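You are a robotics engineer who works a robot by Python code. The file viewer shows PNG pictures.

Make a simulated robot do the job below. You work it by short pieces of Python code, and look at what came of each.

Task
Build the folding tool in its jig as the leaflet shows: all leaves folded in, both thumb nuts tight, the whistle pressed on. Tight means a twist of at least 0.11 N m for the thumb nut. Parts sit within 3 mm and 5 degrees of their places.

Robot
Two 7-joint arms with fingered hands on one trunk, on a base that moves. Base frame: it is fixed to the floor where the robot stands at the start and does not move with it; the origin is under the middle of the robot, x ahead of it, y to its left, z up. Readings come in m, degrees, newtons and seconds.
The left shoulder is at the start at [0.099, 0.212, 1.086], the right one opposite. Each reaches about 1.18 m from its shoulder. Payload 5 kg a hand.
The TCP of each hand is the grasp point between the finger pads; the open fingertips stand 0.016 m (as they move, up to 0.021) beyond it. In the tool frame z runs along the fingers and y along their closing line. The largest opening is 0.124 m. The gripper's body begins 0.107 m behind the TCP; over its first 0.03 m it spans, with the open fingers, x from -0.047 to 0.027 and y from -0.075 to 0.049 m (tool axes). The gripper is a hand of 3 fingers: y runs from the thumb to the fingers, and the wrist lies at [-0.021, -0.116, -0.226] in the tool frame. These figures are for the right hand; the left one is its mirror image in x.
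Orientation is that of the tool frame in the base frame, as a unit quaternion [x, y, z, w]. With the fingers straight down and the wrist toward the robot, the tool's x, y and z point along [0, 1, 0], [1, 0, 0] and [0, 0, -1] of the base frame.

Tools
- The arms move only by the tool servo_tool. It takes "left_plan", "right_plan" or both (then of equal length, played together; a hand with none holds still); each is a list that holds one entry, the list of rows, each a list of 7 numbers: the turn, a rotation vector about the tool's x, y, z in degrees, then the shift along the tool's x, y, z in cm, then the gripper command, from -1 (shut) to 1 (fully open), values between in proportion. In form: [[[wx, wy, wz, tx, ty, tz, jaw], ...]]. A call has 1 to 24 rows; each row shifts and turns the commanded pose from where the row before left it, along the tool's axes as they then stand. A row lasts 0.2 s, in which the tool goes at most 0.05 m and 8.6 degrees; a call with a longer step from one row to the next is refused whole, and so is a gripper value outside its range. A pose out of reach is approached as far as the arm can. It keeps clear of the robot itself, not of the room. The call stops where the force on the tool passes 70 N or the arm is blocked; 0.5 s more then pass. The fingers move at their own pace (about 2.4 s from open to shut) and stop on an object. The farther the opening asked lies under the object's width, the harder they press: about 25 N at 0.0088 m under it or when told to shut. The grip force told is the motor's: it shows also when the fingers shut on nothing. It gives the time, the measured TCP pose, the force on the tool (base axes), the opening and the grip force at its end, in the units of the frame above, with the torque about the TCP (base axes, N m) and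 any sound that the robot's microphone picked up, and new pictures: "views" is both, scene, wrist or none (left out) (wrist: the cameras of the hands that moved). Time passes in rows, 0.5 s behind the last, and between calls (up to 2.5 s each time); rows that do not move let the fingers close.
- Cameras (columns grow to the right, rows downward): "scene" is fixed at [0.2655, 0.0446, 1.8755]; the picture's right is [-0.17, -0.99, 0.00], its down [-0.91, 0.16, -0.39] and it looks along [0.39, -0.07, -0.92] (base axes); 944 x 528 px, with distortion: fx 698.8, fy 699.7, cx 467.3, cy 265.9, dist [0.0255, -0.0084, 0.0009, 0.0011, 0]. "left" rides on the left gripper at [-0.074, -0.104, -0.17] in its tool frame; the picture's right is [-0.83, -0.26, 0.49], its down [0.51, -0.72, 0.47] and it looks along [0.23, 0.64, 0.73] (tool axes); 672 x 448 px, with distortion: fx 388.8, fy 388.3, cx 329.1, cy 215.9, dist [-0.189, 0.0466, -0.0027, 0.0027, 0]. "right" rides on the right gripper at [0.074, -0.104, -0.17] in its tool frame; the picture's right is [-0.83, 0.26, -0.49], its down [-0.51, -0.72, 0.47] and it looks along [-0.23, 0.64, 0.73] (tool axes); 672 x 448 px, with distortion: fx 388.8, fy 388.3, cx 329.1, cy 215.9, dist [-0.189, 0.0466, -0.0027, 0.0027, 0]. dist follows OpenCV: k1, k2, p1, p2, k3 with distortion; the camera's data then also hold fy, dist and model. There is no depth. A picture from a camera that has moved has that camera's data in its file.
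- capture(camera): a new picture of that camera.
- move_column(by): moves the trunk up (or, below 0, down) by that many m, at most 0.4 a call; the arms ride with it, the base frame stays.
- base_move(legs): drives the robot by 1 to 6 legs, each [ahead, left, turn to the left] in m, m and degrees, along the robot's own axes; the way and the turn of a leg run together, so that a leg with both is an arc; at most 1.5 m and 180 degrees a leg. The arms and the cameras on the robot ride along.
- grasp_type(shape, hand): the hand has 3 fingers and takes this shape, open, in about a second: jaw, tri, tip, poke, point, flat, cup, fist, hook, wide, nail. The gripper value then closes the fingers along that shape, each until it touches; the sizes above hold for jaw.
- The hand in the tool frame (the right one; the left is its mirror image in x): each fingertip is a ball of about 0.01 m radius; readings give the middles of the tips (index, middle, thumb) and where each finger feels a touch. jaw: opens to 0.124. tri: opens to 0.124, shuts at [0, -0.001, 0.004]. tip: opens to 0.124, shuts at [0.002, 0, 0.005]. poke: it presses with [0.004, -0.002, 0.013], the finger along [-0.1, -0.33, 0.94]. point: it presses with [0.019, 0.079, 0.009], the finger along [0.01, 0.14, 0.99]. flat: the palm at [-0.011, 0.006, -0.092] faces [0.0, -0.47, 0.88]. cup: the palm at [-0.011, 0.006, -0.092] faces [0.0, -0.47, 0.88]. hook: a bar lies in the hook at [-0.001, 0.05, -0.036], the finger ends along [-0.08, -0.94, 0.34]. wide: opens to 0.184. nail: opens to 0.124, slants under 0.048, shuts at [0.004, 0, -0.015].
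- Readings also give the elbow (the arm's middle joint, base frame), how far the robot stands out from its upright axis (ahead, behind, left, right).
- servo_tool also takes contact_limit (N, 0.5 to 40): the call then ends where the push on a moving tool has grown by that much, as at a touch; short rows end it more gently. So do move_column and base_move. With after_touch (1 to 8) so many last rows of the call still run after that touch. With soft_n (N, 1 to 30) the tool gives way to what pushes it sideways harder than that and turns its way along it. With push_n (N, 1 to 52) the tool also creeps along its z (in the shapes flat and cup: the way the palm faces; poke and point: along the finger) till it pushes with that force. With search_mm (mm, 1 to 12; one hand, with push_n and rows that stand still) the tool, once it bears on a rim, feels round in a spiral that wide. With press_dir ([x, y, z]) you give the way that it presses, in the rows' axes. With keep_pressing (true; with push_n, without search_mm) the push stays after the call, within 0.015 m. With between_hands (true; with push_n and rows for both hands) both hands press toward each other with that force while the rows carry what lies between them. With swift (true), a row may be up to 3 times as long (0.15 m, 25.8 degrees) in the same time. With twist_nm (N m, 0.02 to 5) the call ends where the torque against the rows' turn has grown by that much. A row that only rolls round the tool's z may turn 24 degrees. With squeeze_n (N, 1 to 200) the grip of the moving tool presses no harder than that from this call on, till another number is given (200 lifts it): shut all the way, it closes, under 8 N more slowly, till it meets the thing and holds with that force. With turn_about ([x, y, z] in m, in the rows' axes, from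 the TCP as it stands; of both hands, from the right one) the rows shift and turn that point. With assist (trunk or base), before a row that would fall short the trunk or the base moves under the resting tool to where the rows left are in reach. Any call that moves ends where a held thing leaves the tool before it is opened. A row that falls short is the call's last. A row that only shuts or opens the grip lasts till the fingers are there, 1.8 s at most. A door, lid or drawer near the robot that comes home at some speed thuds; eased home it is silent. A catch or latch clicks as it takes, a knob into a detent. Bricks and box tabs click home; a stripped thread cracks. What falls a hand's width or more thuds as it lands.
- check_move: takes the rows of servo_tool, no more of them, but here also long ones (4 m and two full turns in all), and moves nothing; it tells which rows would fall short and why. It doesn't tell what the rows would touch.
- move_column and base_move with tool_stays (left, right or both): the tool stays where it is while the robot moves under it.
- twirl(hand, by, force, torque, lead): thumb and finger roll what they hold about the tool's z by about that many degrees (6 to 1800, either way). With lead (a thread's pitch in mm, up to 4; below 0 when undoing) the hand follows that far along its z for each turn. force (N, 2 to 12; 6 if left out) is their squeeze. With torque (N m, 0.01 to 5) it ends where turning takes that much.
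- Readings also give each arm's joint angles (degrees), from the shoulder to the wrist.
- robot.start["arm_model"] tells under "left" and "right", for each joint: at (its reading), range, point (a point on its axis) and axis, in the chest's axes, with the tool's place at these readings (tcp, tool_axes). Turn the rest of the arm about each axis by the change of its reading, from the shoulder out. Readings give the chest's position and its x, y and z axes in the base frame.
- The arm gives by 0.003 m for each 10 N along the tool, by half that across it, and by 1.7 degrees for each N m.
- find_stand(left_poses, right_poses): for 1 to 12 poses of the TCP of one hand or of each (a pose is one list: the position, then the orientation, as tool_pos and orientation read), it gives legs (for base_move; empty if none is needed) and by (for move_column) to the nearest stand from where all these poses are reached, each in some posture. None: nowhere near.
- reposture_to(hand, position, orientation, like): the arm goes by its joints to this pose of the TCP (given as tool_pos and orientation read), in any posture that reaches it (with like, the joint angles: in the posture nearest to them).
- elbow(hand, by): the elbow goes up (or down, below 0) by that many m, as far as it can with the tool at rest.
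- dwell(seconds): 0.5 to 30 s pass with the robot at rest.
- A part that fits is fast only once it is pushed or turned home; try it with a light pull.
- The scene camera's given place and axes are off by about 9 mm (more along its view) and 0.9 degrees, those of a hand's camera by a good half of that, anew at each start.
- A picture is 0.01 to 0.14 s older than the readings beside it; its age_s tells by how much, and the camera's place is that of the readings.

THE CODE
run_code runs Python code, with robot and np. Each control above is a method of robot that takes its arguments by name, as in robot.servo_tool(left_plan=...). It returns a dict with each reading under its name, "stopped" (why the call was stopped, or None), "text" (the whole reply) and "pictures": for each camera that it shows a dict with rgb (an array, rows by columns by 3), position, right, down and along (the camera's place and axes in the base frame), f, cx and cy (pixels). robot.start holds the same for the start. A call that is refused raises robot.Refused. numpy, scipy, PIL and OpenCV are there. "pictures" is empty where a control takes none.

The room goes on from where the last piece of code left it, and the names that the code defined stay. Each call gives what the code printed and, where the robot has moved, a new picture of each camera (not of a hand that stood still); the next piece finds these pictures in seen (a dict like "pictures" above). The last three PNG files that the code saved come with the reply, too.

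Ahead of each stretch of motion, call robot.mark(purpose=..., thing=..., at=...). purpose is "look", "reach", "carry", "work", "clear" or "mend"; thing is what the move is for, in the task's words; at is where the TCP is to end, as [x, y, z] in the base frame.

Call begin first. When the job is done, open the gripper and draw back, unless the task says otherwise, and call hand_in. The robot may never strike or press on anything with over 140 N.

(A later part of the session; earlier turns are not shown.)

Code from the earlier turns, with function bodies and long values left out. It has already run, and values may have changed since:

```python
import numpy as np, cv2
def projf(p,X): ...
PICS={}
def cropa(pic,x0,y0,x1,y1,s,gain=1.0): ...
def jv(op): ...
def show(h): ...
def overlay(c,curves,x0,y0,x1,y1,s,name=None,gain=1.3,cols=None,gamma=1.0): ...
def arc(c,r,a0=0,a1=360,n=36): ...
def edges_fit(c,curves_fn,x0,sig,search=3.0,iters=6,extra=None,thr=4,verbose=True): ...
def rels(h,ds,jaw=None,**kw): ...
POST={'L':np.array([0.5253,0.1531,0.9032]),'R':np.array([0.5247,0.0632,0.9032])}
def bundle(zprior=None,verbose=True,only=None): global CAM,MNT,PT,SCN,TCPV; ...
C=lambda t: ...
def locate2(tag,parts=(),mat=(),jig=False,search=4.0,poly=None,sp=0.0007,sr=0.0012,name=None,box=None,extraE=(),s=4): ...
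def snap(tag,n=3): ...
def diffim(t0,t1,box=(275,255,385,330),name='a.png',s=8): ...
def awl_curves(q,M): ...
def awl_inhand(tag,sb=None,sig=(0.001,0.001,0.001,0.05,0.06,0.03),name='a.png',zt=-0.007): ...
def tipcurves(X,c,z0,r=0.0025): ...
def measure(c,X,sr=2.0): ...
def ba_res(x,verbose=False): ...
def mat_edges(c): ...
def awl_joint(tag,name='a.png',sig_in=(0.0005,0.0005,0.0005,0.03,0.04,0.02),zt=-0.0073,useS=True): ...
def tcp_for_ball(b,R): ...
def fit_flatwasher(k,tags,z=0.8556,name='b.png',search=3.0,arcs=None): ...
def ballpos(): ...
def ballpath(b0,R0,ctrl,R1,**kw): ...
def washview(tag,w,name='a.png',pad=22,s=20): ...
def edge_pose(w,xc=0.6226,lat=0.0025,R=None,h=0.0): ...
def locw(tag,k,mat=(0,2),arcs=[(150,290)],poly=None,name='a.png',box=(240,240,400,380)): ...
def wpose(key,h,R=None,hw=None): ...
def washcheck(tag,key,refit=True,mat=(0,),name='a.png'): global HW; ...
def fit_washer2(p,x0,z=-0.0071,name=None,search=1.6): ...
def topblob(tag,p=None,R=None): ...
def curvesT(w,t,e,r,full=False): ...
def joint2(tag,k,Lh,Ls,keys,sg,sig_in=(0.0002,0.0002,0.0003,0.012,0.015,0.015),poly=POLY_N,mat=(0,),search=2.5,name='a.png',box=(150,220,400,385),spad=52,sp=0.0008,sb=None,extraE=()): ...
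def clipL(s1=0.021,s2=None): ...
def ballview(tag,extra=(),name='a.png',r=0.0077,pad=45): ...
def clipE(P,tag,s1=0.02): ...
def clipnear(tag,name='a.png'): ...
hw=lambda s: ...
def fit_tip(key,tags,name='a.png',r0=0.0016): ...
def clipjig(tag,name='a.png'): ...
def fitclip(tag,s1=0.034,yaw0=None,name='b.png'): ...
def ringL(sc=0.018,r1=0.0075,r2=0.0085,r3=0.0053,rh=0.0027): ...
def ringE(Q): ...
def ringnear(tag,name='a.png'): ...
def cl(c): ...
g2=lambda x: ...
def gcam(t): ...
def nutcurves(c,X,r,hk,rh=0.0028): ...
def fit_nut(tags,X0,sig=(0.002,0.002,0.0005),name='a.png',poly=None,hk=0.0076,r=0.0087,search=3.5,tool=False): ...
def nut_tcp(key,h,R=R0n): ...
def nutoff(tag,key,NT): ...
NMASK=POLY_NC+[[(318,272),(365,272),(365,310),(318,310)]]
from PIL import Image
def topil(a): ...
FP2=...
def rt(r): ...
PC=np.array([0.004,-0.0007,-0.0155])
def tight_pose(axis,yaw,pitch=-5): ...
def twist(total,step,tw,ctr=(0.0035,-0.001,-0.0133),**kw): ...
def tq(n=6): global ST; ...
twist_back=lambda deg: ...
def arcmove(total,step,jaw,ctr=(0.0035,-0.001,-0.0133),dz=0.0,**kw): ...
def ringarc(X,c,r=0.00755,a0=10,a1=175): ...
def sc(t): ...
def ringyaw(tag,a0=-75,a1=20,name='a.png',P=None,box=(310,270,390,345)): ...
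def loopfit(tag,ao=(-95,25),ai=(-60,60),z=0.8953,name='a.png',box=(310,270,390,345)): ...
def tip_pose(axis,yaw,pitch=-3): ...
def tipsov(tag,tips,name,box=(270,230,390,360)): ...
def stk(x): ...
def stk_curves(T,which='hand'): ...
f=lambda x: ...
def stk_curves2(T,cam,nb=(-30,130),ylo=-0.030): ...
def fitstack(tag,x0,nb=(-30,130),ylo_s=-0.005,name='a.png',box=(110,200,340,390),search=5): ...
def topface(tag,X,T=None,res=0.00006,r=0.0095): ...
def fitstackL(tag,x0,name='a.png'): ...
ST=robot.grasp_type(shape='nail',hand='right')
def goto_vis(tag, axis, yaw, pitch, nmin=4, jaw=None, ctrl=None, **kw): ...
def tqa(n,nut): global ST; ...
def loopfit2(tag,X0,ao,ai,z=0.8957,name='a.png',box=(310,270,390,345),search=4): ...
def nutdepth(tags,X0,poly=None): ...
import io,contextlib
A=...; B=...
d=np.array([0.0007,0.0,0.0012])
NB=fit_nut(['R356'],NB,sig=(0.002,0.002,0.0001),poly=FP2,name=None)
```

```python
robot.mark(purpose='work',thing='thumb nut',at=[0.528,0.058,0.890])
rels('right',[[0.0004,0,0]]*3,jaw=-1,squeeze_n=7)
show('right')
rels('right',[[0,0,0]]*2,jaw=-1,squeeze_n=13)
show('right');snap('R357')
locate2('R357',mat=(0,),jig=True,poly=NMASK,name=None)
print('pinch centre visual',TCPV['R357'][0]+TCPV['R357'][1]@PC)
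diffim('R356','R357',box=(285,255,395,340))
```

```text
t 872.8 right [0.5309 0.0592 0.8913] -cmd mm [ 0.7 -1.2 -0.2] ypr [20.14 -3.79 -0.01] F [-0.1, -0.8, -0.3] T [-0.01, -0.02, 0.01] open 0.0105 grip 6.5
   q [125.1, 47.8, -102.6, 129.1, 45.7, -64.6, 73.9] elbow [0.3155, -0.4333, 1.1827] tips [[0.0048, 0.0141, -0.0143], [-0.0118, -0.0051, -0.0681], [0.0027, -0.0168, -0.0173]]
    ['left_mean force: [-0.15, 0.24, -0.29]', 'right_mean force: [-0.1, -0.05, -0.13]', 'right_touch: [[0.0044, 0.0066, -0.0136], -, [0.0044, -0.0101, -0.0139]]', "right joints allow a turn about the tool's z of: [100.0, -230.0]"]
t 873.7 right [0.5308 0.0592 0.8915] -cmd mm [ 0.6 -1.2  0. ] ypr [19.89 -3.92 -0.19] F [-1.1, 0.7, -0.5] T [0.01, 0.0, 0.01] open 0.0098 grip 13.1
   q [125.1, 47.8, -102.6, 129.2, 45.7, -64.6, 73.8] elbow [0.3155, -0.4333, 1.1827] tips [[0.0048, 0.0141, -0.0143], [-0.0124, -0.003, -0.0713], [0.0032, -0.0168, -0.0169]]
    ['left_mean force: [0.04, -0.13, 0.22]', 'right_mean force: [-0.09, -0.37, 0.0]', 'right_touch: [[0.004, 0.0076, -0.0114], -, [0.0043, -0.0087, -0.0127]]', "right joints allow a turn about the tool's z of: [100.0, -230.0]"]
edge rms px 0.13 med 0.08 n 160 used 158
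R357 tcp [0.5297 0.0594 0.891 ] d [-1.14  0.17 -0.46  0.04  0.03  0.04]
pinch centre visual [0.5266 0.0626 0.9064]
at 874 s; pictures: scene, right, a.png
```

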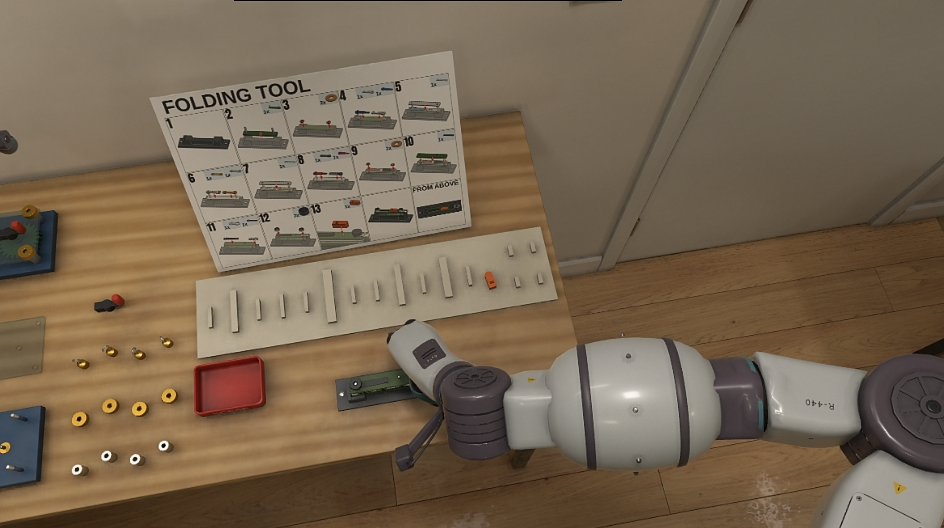

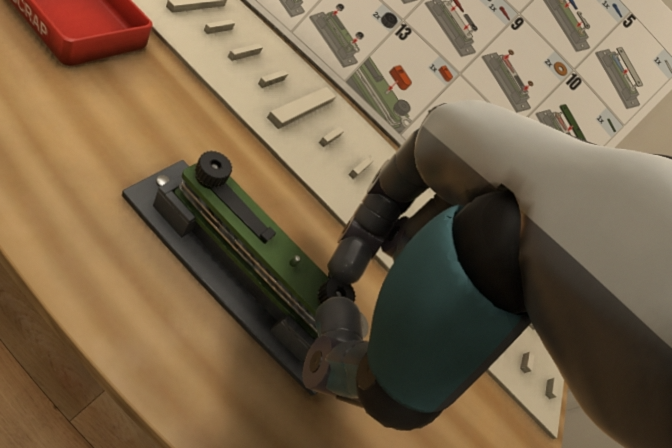

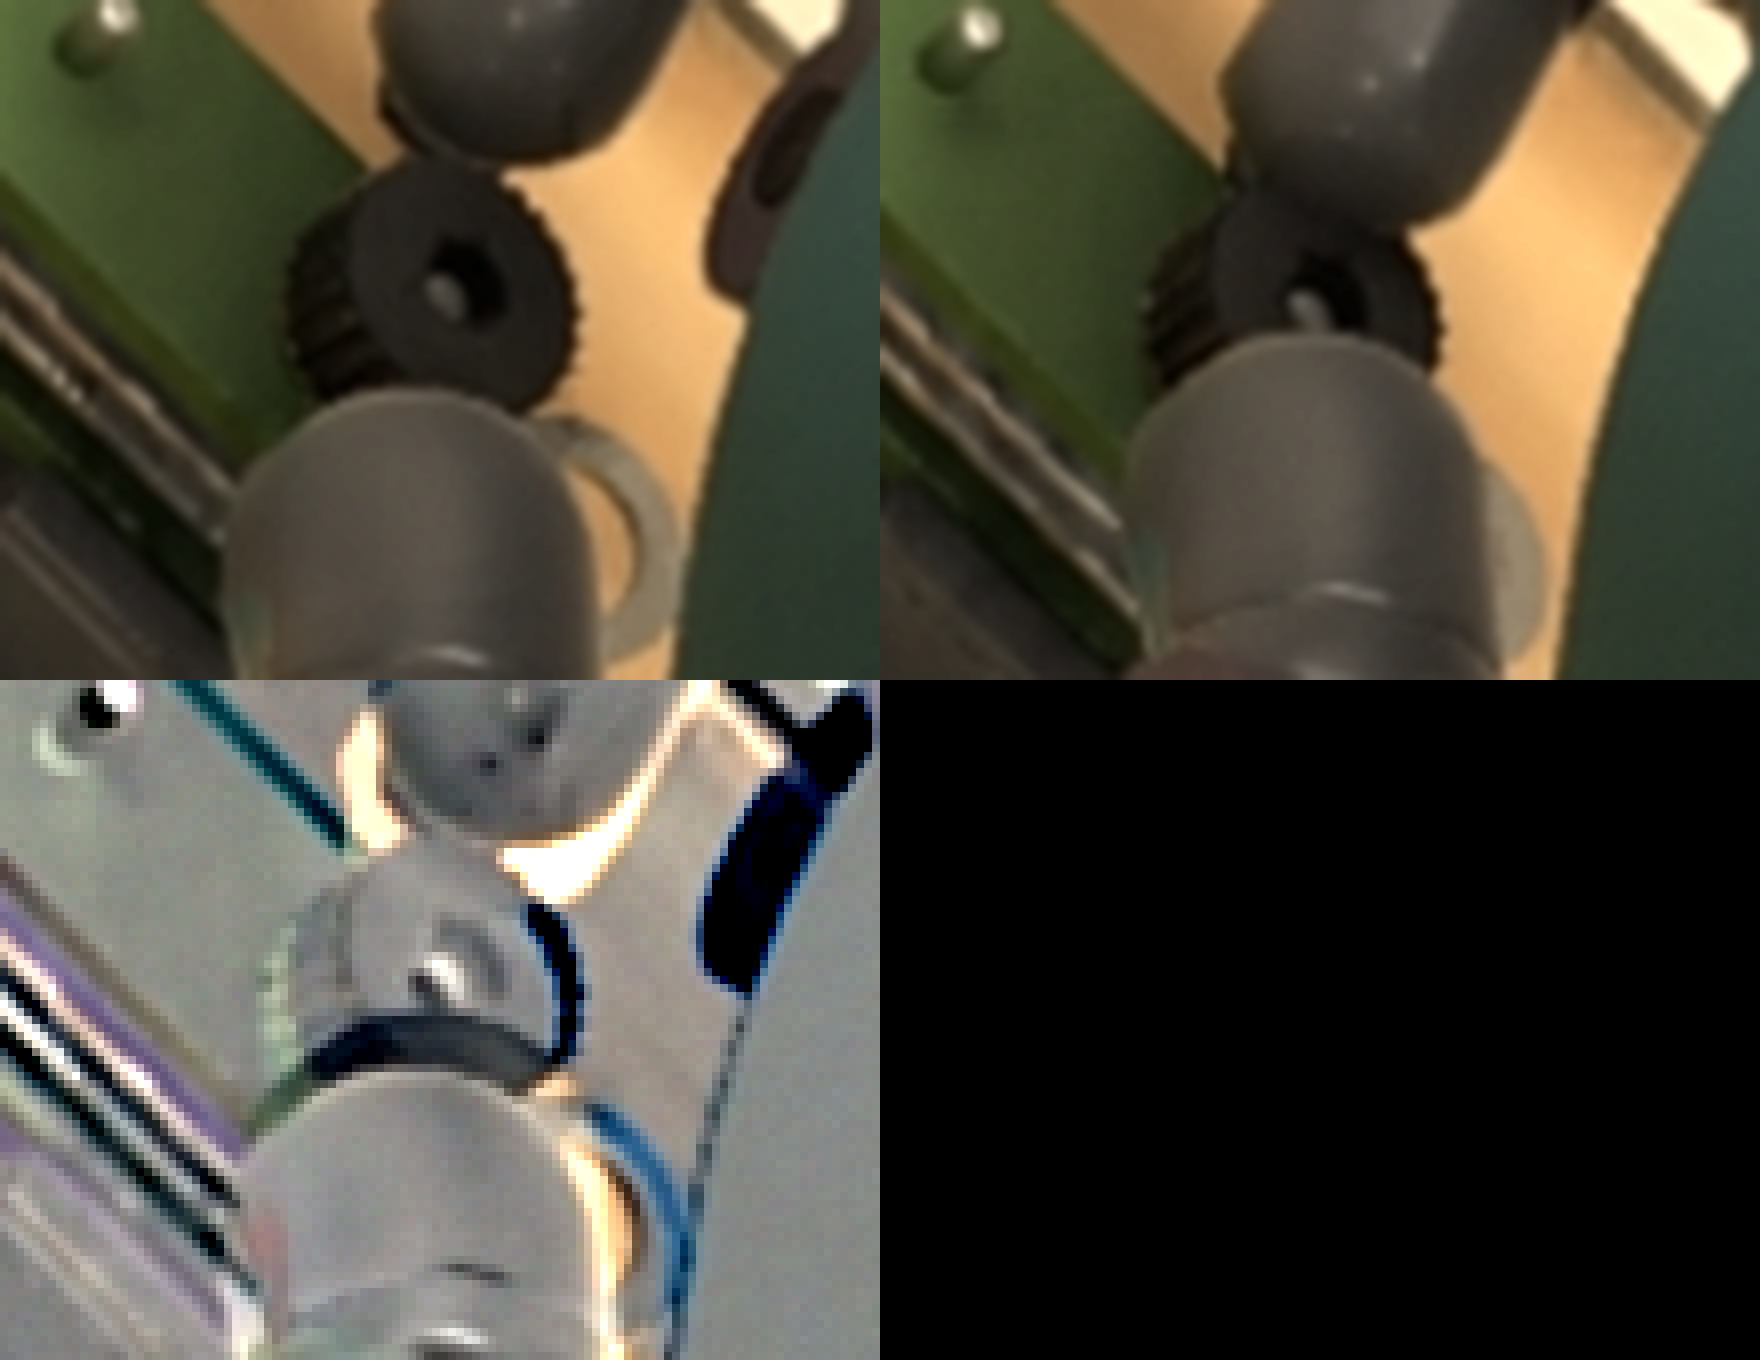

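```python
rels('right',[[0,0,-0.0002]]*2,jaw=-1,squeeze_n=19)
show('right');snap('R358')
twist(22,2.0,0.16,ctr=(0.0040,-0.0007,-0.014))
show('right');snap('R359')
tqa(3,NB)
locate2('R359',mat=(0,),jig=True,poly=NMASK,name=None)
print('pinch centre visual',TCPV['R359'][0]+TCPV['R359'][1]@PC)
loopfit2('R359',[0.5258,0.0448],(-85,-10),None,name='b.png')
a=cropa(PICS['R358'],305,265,370,315,14,gain=2.6);b=cropa(PICS['R359'],305,265,370,315,14,gain=2.6)
Image.fromarray(np.hstack([np.array(topil(a)),np.array(topil(b))])).save('a.png')
```

```text
t 874.5 right [0.5284 0.0594 0.8929] -cmd mm [-1.8 -1.   1.6] ypr [19.89 -3.92 -0.19] F [-0.3, -2.3, 0.0] T [0.01, 0.01, 0.01] open 0.0089 grip 18.9
   q [125.1, 47.7, -102.5, 129.1, 45.7, -64.6, 73.9] elbow [0.3151, -0.4257, 1.1835] tips [[0.0048, 0.0141, -0.0143], [-0.0124, -0.003, -0.0713], [0.0032, -0.0168, -0.0169]]
    ['right_touch: [[0.0032, 0.0069, -0.009], -, [0.0043, -0.0087, -0.0119]]', "right joints allow a turn about the tool's z of: [100.0, -230.0]"]
t 877.1 right [0.5283 0.0585 0.8929] -cmd mm [-0.5 -1.   1.6] ypr [-2.02 -4.22 -0.09] F [-2.2, -2.5, 2.5] T [0.02, 0.0, 0.0] open 0.0089 grip 18.9
   q [123.5, 41.8, -101.3, 129.6, 43.2, -83.7, 95.8] elbow [0.3468, -0.3932, 1.1773] tips [[0.0065, 0.0127, -0.0145], [-0.0124, -0.003, -0.0713], [0.0032, -0.0168, -0.0169]]
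    ['right_touch: [[0.0043, 0.0068, -0.01], -, [0.0037, -0.0102, -0.0105]]', "right joints allow a turn about the tool's z of: [80.0, -250.0]"]
Tz [0.06 0.02 0.04] about nut axis 0.030 +- 0.014 F [-2.57 -0.19  2.25] touch [[0.0041, 0.0071, -0.0101], None, [0.0044, -0.0097, -0.0106]]
edge rms px 0.12 med 0.06 n 180 used 176
R359 tcp [0.5289 0.0581 0.8912] d [ 0.61 -0.38 -1.69 -0.01  0.1  -0.05]
pinch centre visual [0.5272 0.0622 0.9066]
edge rms px 0.24 med 0.16 n 24 used 21
R359 [0.5258 0.045  0.8957] dist 0.0176 yaw -92.3
at 879 s; pictures: scene, right, b.png, a.png
```

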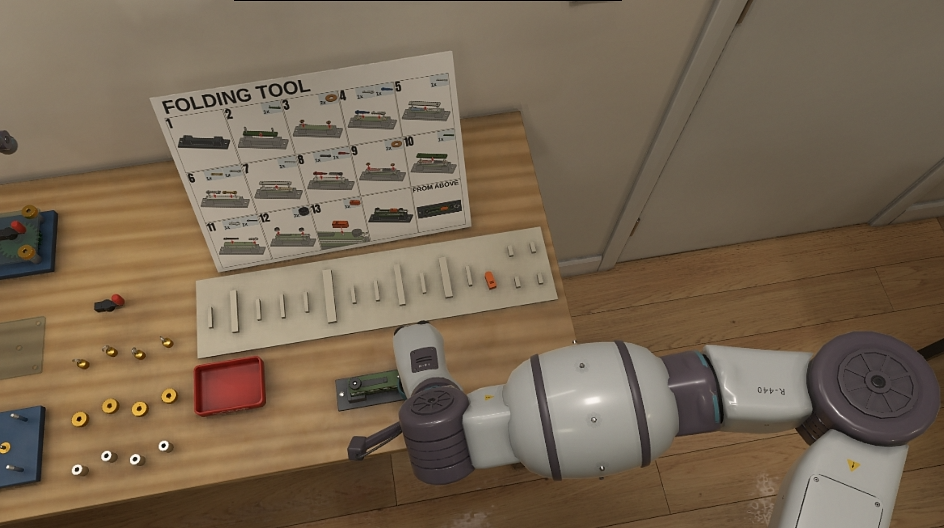

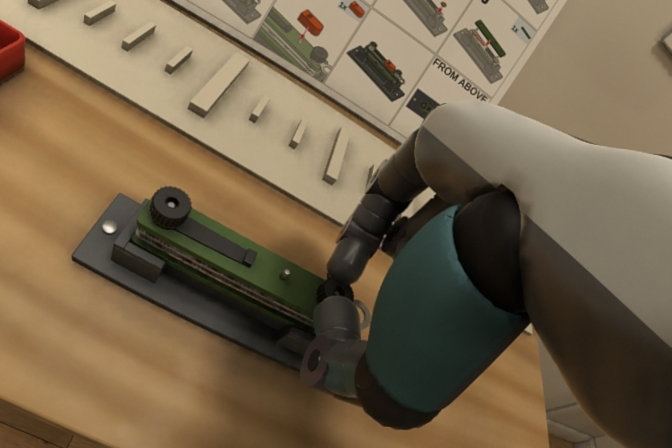

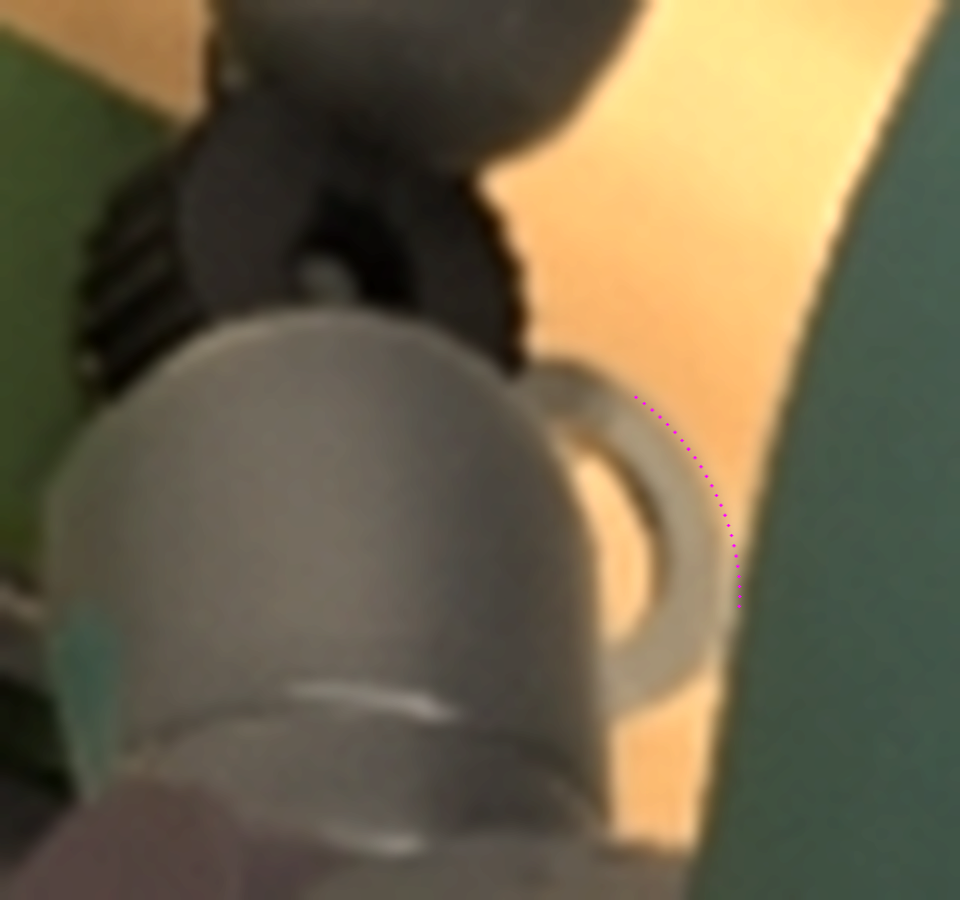

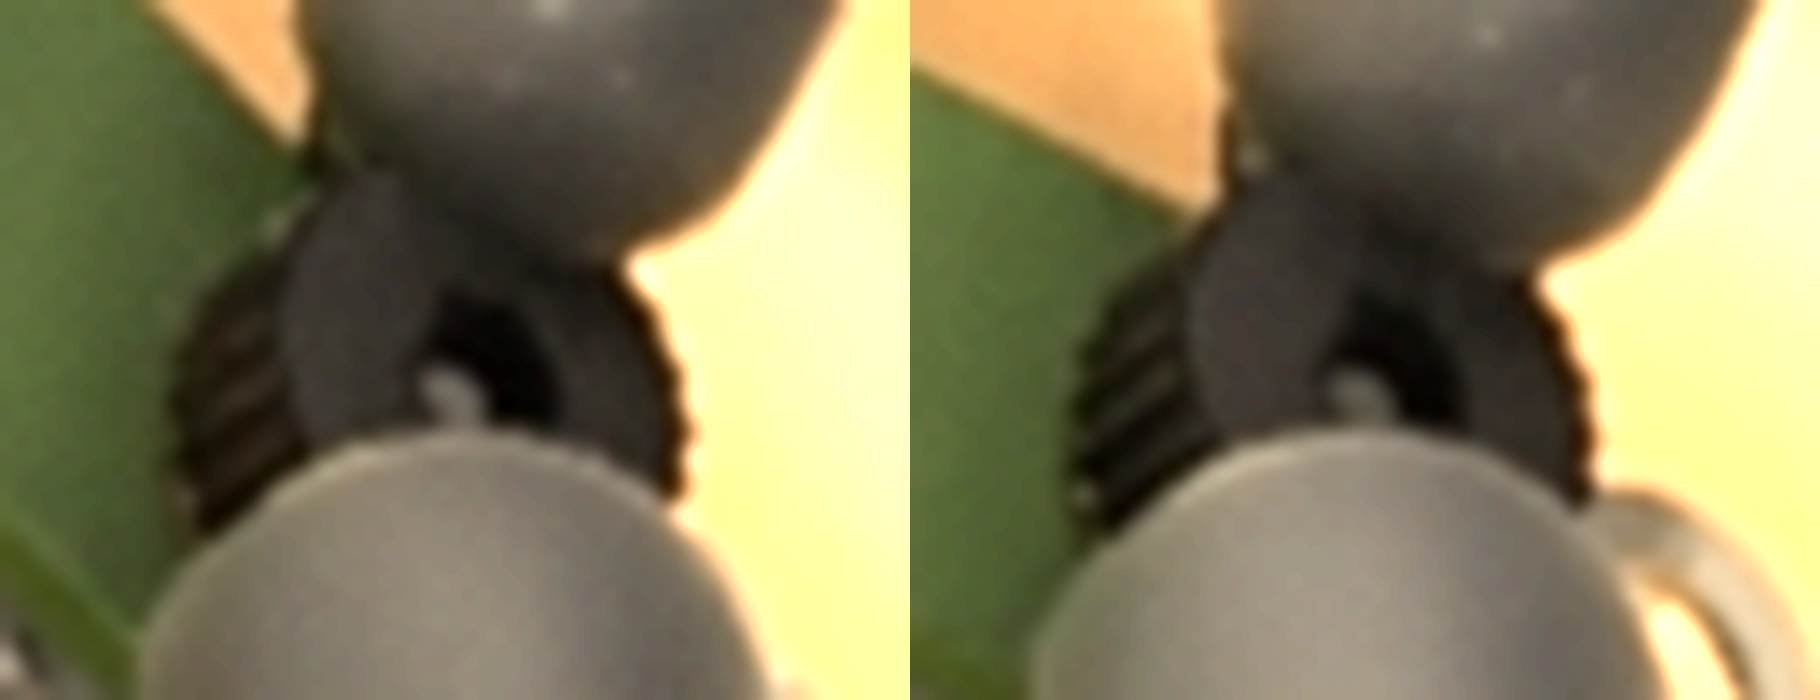

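```python
twist(24,2.4,0.13,ctr=(0.0040,-0.0007,-0.014))
show('right');snap('R360')
tqa(3,NB)
locate2('R360',mat=(0,),jig=True,poly=NMASK,name=None)
print('pinch centre visual',TCPV['R360'][0]+TCPV['R360'][1]@PC)
a=cropa(PICS['R359'],305,255,385,330,11,gain=2.2);b=cropa(PICS['R360'],305,255,385,330,11,gain=2.2)
Image.fromarray(np.hstack([np.array(topil(a)),np.array(topil(b))])).save('a.png')
```

```text
t 881.4 right [0.5272 0.0584 0.891 ] -cmd mm [ 0.2 -0.8 -0.3] ypr [-26.07  -3.83  -0.36] F [-1.8, -2.7, 2.1] T [0.05, -0.05, 0.05] open 0.0089 grip 20.0
   q [121.1, 34.6, -98.3, 126.3, 48.4, -102.8, 116.0] elbow [0.3813, -0.3435, 1.1627] tips [[0.0065, 0.0127, -0.0145], [-0.0124, -0.003, -0.0713], [0.0034, -0.0172, -0.0169]]
    ['right_touch: [[0.0037, 0.0069, -0.0108], -, [0.0047, -0.0103, -0.0112]]', "right joints allow a turn about the tool's z of: [60.0, -280.0]"]
Tz [0.04 0.05 0.05] about nut axis 0.041 +- 0.014 F [-1.48 -2.38  2.82] touch [[0.0045, 0.0071, -0.01], None, [0.004, -0.0099, -0.0104]]
edge rms px 0.10 med 0.07 n 159 used 158
R360 tcp [0.5264 0.0578 0.8915] d [-0.76 -0.55  0.46  0.03 -0.03  0.03]
pinch centre visual [0.5267 0.0623 0.9069]
at 884 s; pictures: scene, right, a.png
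```

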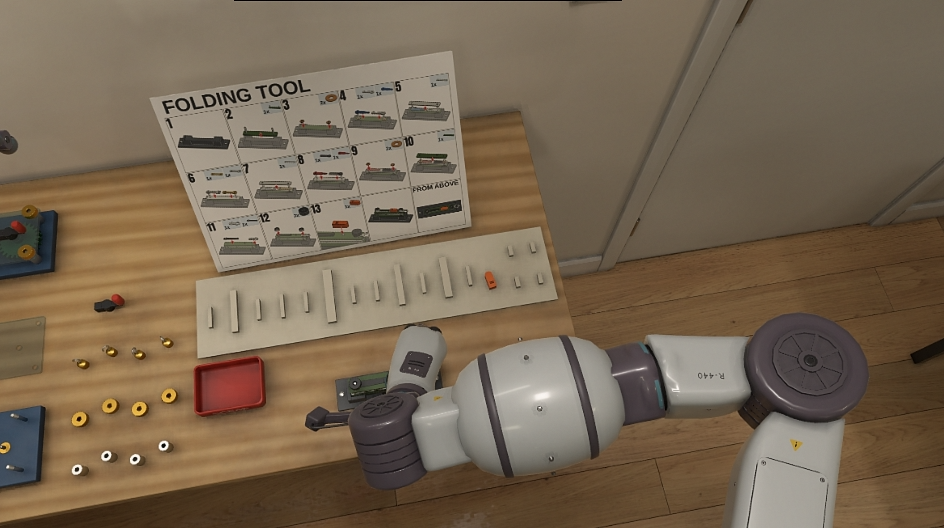

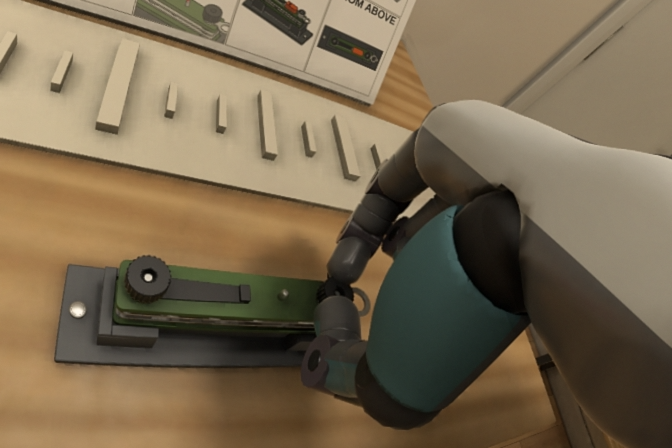

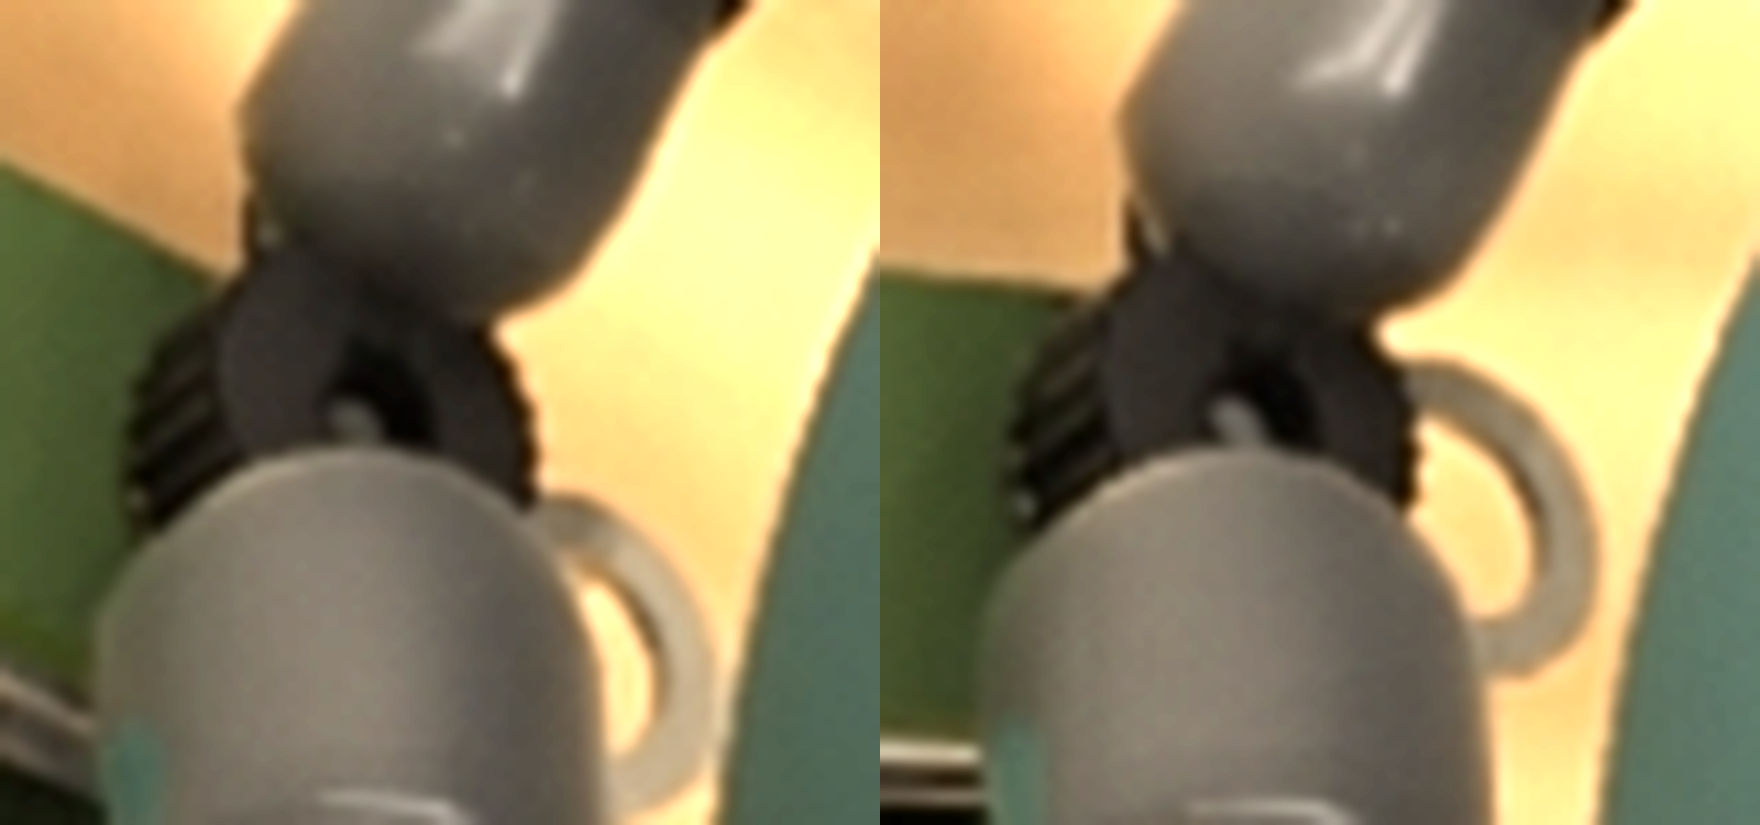

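```python
loopfit2('R360',[0.5258,0.0448],(-115,-20),(-130,0),name='a.png')
rels('right',[[0,0,0]]*2,jaw=jv(0.0195))
arcmove(-47,8,jv(0.0195),ctr=(0.004,-0.0007,-0.014),dz=-0.0008)
show('right');snap('R361')
locate2('R361',mat=(0,),jig=True,poly=NMASK,name=None)
NB=fit_nut(['R361'],NB,sig=(0.002,0.002,0.0001),poly=FP2,name=None);print('nut',NB)
print('pinch centre visual',TCPV['R361'][0]+TCPV['R361'][1]@PC)
loopfit2('R361',[0.5258,0.0448],(-40,35),(-80,30),name='b.png')
```

```text
edge rms px 0.27 med 0.20 n 40 used 40
R360 [0.5259 0.0456 0.8957] dist 0.0169 yaw -91.9
t 890.3 right [0.5297 0.0599 0.8902] -cmd mm [-0.6 -0.5 -0.3] ypr [20.87 -3.97  0.09] F [-0.1, -0.2, -0.5] T [0.01, 0.0, 0.01] open 0.0193 grip 0.1
   q [124.8, 47.9, -102.4, 129.1, 45.6, -63.9, 72.9] elbow [0.3166, -0.4321, 1.178] tips [[0.0048, 0.0199, -0.0148], [-0.0126, -0.0039, -0.0572], [0.0036, -0.02, -0.0162]]
    ["right joints allow a turn about the tool's z of: [100.0, -230.0]"]
edge rms px 0.14 med 0.08 n 154 used 151
R361 tcp [0.5302 0.0599 0.8896] d [ 0.45 -0.03 -0.65 -0.01  0.03  0.02]
edge rms px 0.21 med 0.12 n 49 used 46
nut [0.5269 0.063  0.9048]
pinch centre visual [0.5271 0.063  0.905 ]
edge rms px 0.28 med 0.23 n 40 used 37
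R361 [0.5257 0.0455 0.8957] dist 0.017 yaw -92.7
at 890 s; pictures: scene, right, a.png, b.png
```

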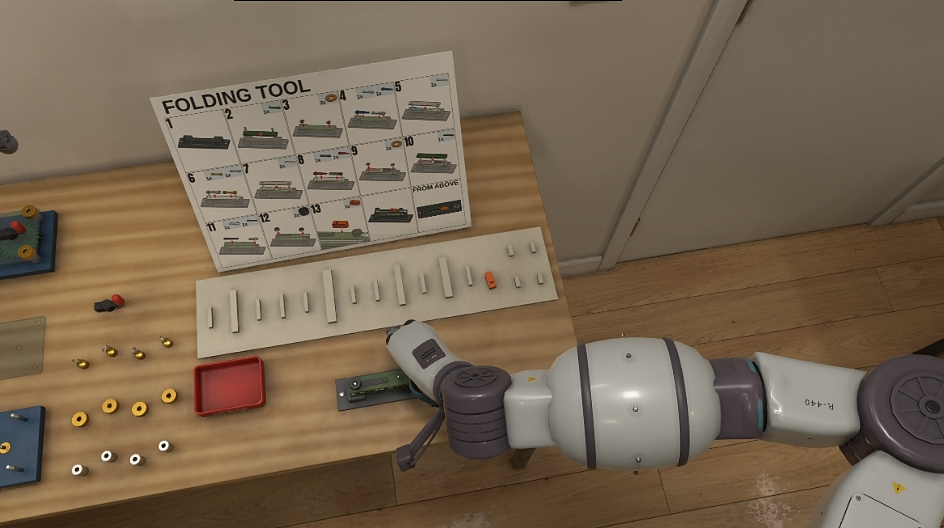

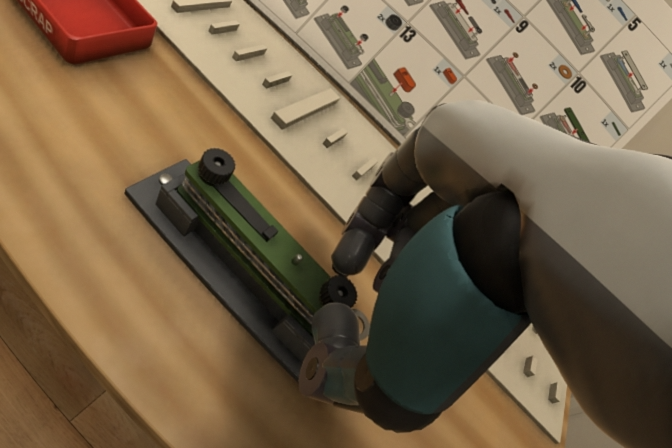

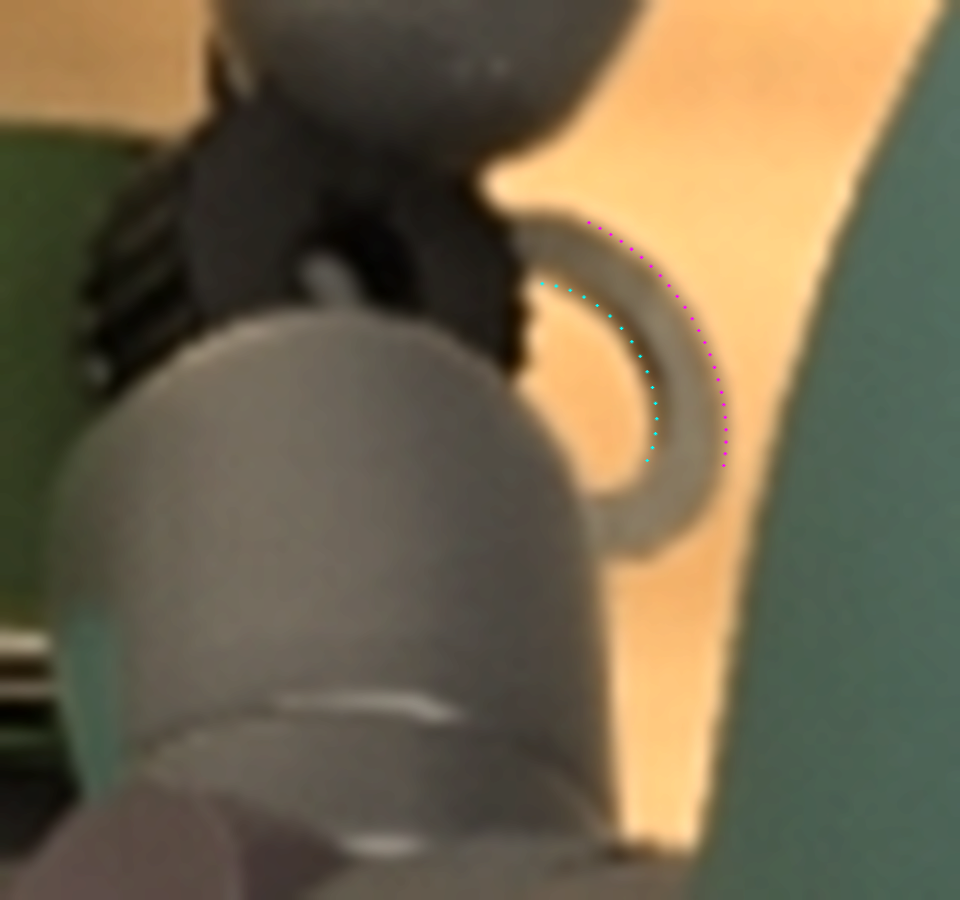

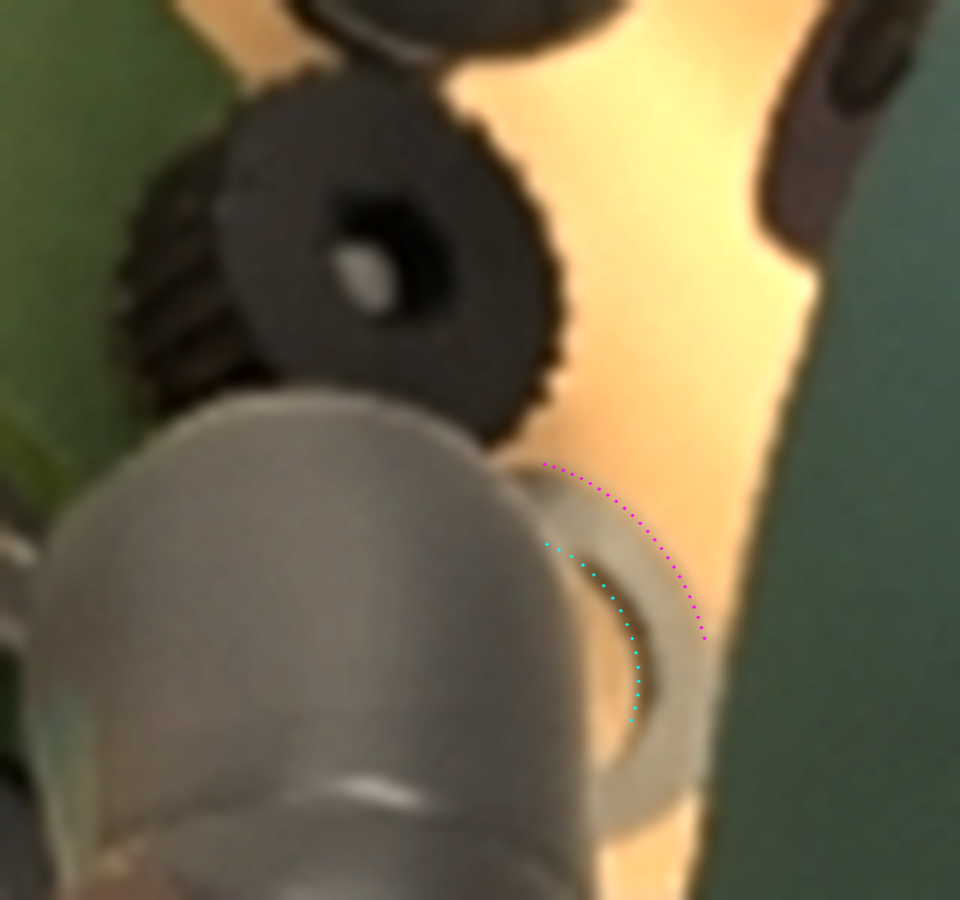

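```python
def faredge(tag,y0=0.135,y1=0.074,z=0.8943):
    c=C(tag);ys=np.linspace(y0,y1,40)
    f=lambda x:[[np.c_[0.537+x[0]+x[1]*(ys-0.063),ys,np.full(40,z)]]]
    x=edges_fit([c],f,np.zeros(2),(0.003,0.05),search=4,verbose=False);return 0.537+x[0],x[1]
def eyefit(tag,z=0.8957):
    c=C(tag);X0=np.array([0.5254,0.063,z]);f=lambda x:[[arc(X0+x,0.00755,10,175,24)]]
    return X0+edges_fit([c],f,np.zeros(3),(0.002,0.002,0.00002),search=3,verbose=False)
e,s=faredge('R327',y1=0.076);E=eyefit('R327');EO=e+s*(E[1]-0.063)-E[0];print('eye offset from far edge',EO,'slope deg',np.degrees(s))
def ringrel(tag,X0,ao,ai,**kw):
    with contextlib.redirect_stdout(io.StringIO()): X=loopfit2(tag,X0,ao,ai,name=kw.pop('name',None),**kw)
    e,s=faredge(tag,y1=0.078);o=e+s*(X[1]-0.063)-X[0];print(tag,'loop offset',round(o*1000,2),'ring vs scale deg',round(np.degrees(-(o-EO)/0.0181),1),'scale vs world',round(-np.degrees(s),2))
ringrel('R331',[0.5246,0.0448],(-95,25),(-40,30));ringrel('R333',[0.5244,0.045],(-60,25),(-60,60));ringrel('R334',[0.5242,0.0444],(-200,20),(-90,80))
ringrel('R356',[0.5261,0.0448],(-40,40),(-80,40));ringrel('R360',[0.5258,0.0448],(-115,-20),(-130,0));ringrel('R361',[0.5258,0.0448],(-40,35),(-80,30))
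```

```text
eye offset from far edge 0.010691759045748706 slope deg 0.7940539014348149
R331 loop offset 11.76 ring vs scale deg -3.4 scale vs world -0.31
R333 loop offset 12.04 ring vs scale deg -4.3 scale vs world -0.58
R334 loop offset 12.24 ring vs scale deg -4.9 scale vs world -0.55
R356 loop offset 11.17 ring vs scale deg -1.5 scale vs world 0.31
R360 loop offset 11.35 ring vs scale deg -2.1 scale vs world -0.18
R361 loop offset 11.31 ring vs scale deg -1.9 scale vs world -0.21
at 890 s; pictures: none, as the robot has not moved
```

```python
rels('right',[[0,0,0.0007]]*5,jaw=[jv(0.0195)]*2+[-1]*3,squeeze_n=7)
show('right')
rels('right',[[0,0,0]]*2,jaw=-1,squeeze_n=19)
show('right');snap('R362')
locate2('R362',mat=(0,),jig=True,poly=NMASK,name=None)
print('pinch centre visual',TCPV['R362'][0]+TCPV['R362'][1]@PC)
if ST['right_opening']>0.0075:
    twist(43,2.4,0.16,ctr=(0.0040,-0.0007,-0.014))
    show('right');snap('R363')
    tqa(3,NB)
    locate2('R363',mat=(0,),jig=True,poly=NMASK,name=None)
    print('pinch centre visual',TCPV['R363'][0]+TCPV['R363'][1]@PC)
    a=cropa(PICS['R362'],305,255,385,330,11,gain=2.2);b=cropa(PICS['R363'],305,255,385,330,11,gain=2.2)
    Image.fromarray(np.hstack([np.array(topil(a)),np.array(topil(b))])).save('a.png')
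```

```text
t 892.3 right [0.5303 0.0597 0.8917] -cmd mm [ 0.  -0.7  0.5] ypr [20.77 -4.06  0.16] F [0.8, -0.5, -0.6] T [-0.03, 0.01, 0.01] open 0.0112 grip 7.1
   q [124.7, 48.1, -102.2, 129.1, 45.7, -63.8, 72.9] elbow [0.3114, -0.4323, 1.1795] tips [[0.0063, 0.0142, -0.0149], [-0.0116, -0.0042, -0.068], [0.0036, -0.0179, -0.0168]]
    ['left_mean force: [0.04, 0.03, 0.16]', 'right_mean force: [0.3, -0.16, 0.06]', 'right_touch: [[0.0049, 0.0069, -0.0129], -, [0.0037, -0.0099, -0.0142]]', "right joints allow a turn about the tool's z of: [100.0, -230.0]"]
t 893.1 right [0.5303 0.0598 0.8919] -cmd mm [ 0.  -0.6  0.7] ypr [20.77 -4.06  0.16] F [0.1, -0.2, 0.9] T [0.01, -0.02, -0.02] open 0.0099 grip 18.4
   q [124.7, 48.1, -102.2, 129.1, 45.7, -63.8, 73.0] elbow [0.3114, -0.4323, 1.1795] tips [[0.0063, 0.0142, -0.0149], [-0.0119, -0.003, -0.0695], [0.0032, -0.0173, -0.0168]]
    ['left_mean force: [-0.11, 0.21, -0.11]', 'right_mean force: [0.27, 0.43, -0.27]', 'right_touch: [[0.0033, 0.0071, -0.0097], -, [0.003, -0.0084, -0.0112]]', "right joints allow a turn about the tool's z of: [100.0, -230.0]"]
edge rms px 0.13 med 0.08 n 157 used 156
R362 tcp [0.5299 0.0598 0.8912] d [-0.44 -0.01 -0.67  0.03  0.01  0.01]
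pinch centre visual [0.5268 0.0628 0.9067]
t 899.8 right [0.5261 0.0574 0.8906] -cmd mm [-1.2 -1.8 -0.6] ypr [-21.69  -4.07  -0.13] F [-2.5, 0.3, 3.3] T [0.04, -0.04, 0.09] open 0.009 grip 18.6
   q [122.4, 35.8, -99.6, 127.5, 47.1, -99.3, 113.0] elbow [0.3765, -0.3516, 1.1699] tips [[0.0051, 0.0137, -0.0133], [-0.0123, -0.0023, -0.0713], [0.0018, -0.0171, -0.0175]]
    ['right_touch: [[0.0024, 0.007, -0.0081], -, [0.0043, -0.0099, -0.0108]]', "right joints allow a turn about the tool's z of: [60.0, -270.0]"]
Tz [0.08 0.13 0.09] about nut axis 0.090 +- 0.014 F [-2.28 -0.14  4.5 ] touch [[0.0035, 0.0073, -0.01], None, [0.004, -0.0089, -0.0112]]
edge rms px 0.12 med 0.07 n 163 used 160
R363 tcp [0.5266 0.0579 0.8915] d [ 0.47  0.45  0.91  0.05 -0.05 -0.01]
pinch centre visual [0.5264 0.0623 0.9069]
at 902 s; pictures: scene, right, a.png
```

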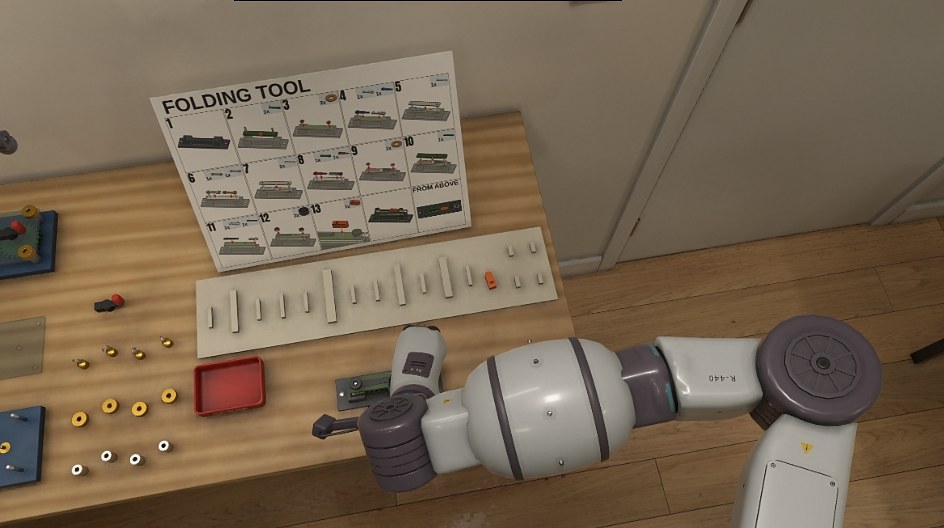

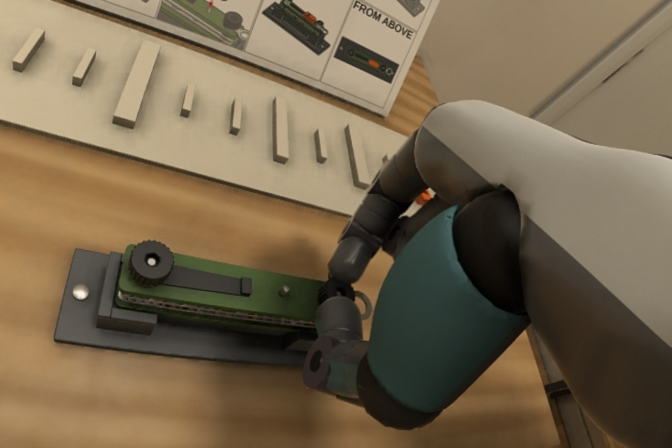

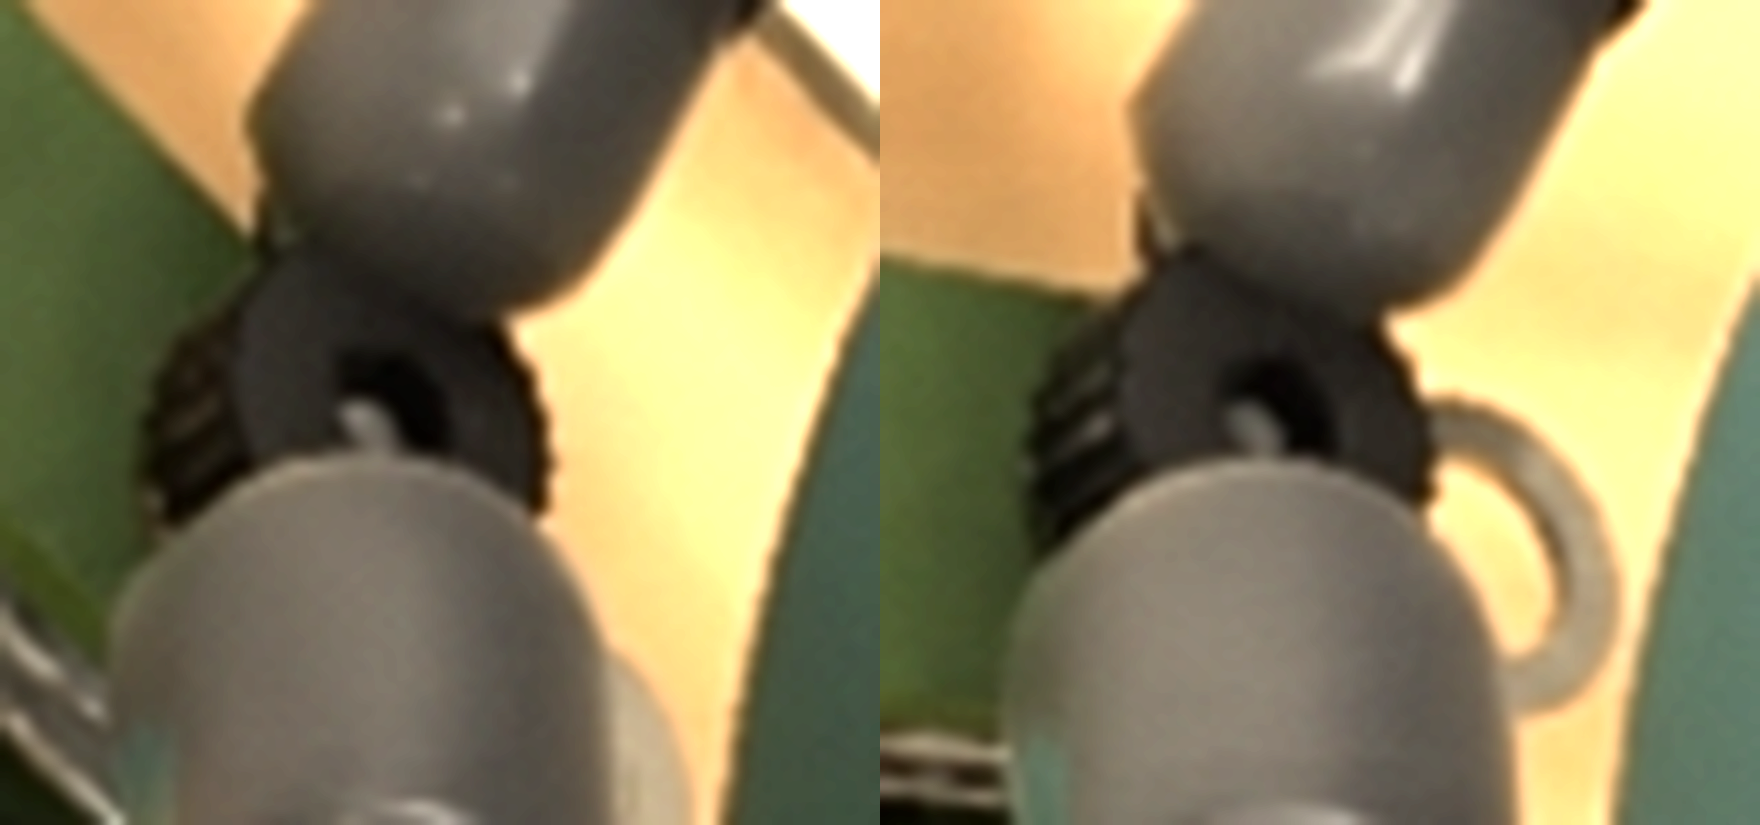

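```python
ringrel('R363',[0.5258,0.0448],(-115,-20),(-125,5),name='a.png')
rels('right',[[0,0,0]]*2,jaw=jv(0.0195))
arcmove(-43,8,jv(0.0195),ctr=(0.004,-0.0007,-0.014),dz=-0.0004)
show('right');snap('R364')
locate2('R364',mat=(0,),jig=True,poly=NMASK,name=None)
NB=fit_nut(['R364'],NB,sig=(0.002,0.002,0.0001),poly=FP2,name=None);print('nut',NB)
print('pinch centre visual',TCPV['R364'][0]+TCPV['R364'][1]@PC)
ringrel('R364',[0.5258,0.0450],(-40,35),(-80,30),name='b.png')
```

```text
R363 loop offset 11.58 ring vs scale deg -2.8 scale vs world -0.52
t 905.4 right [0.529  0.0585 0.8907] -cmd mm [-1.3 -1.9 -0.1] ypr [20.78 -4.1  -0.09] F [0.9, 0.2, 0.7] T [-0.03, -0.03, -0.01] open 0.0194 grip 0.1
   q [124.3, 48.1, -102.3, 129.2, 45.1, -64.1, 73.0] elbow [0.3137, -0.4341, 1.1793] tips [[0.0048, 0.0194, -0.0141], [-0.0123, -0.0042, -0.0576], [0.0028, -0.021, -0.0165]]
    ["right joints allow a turn about the tool's z of: [100.0, -230.0]"]
edge rms px 0.13 med 0.08 n 156 used 154
R364 tcp [0.5294 0.0586 0.8895] d [ 0.43  0.08 -1.19  0.01  0.03  0.01]
edge rms px 0.17 med 0.11 n 46 used 41
nut [0.5262 0.0622 0.9048]
pinch centre visual [0.5263 0.0617 0.9049]
R364 loop offset 11.54 ring vs scale deg -2.7 scale vs world -0.67
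at 905 s; pictures: scene, right, a.png, b.png
```

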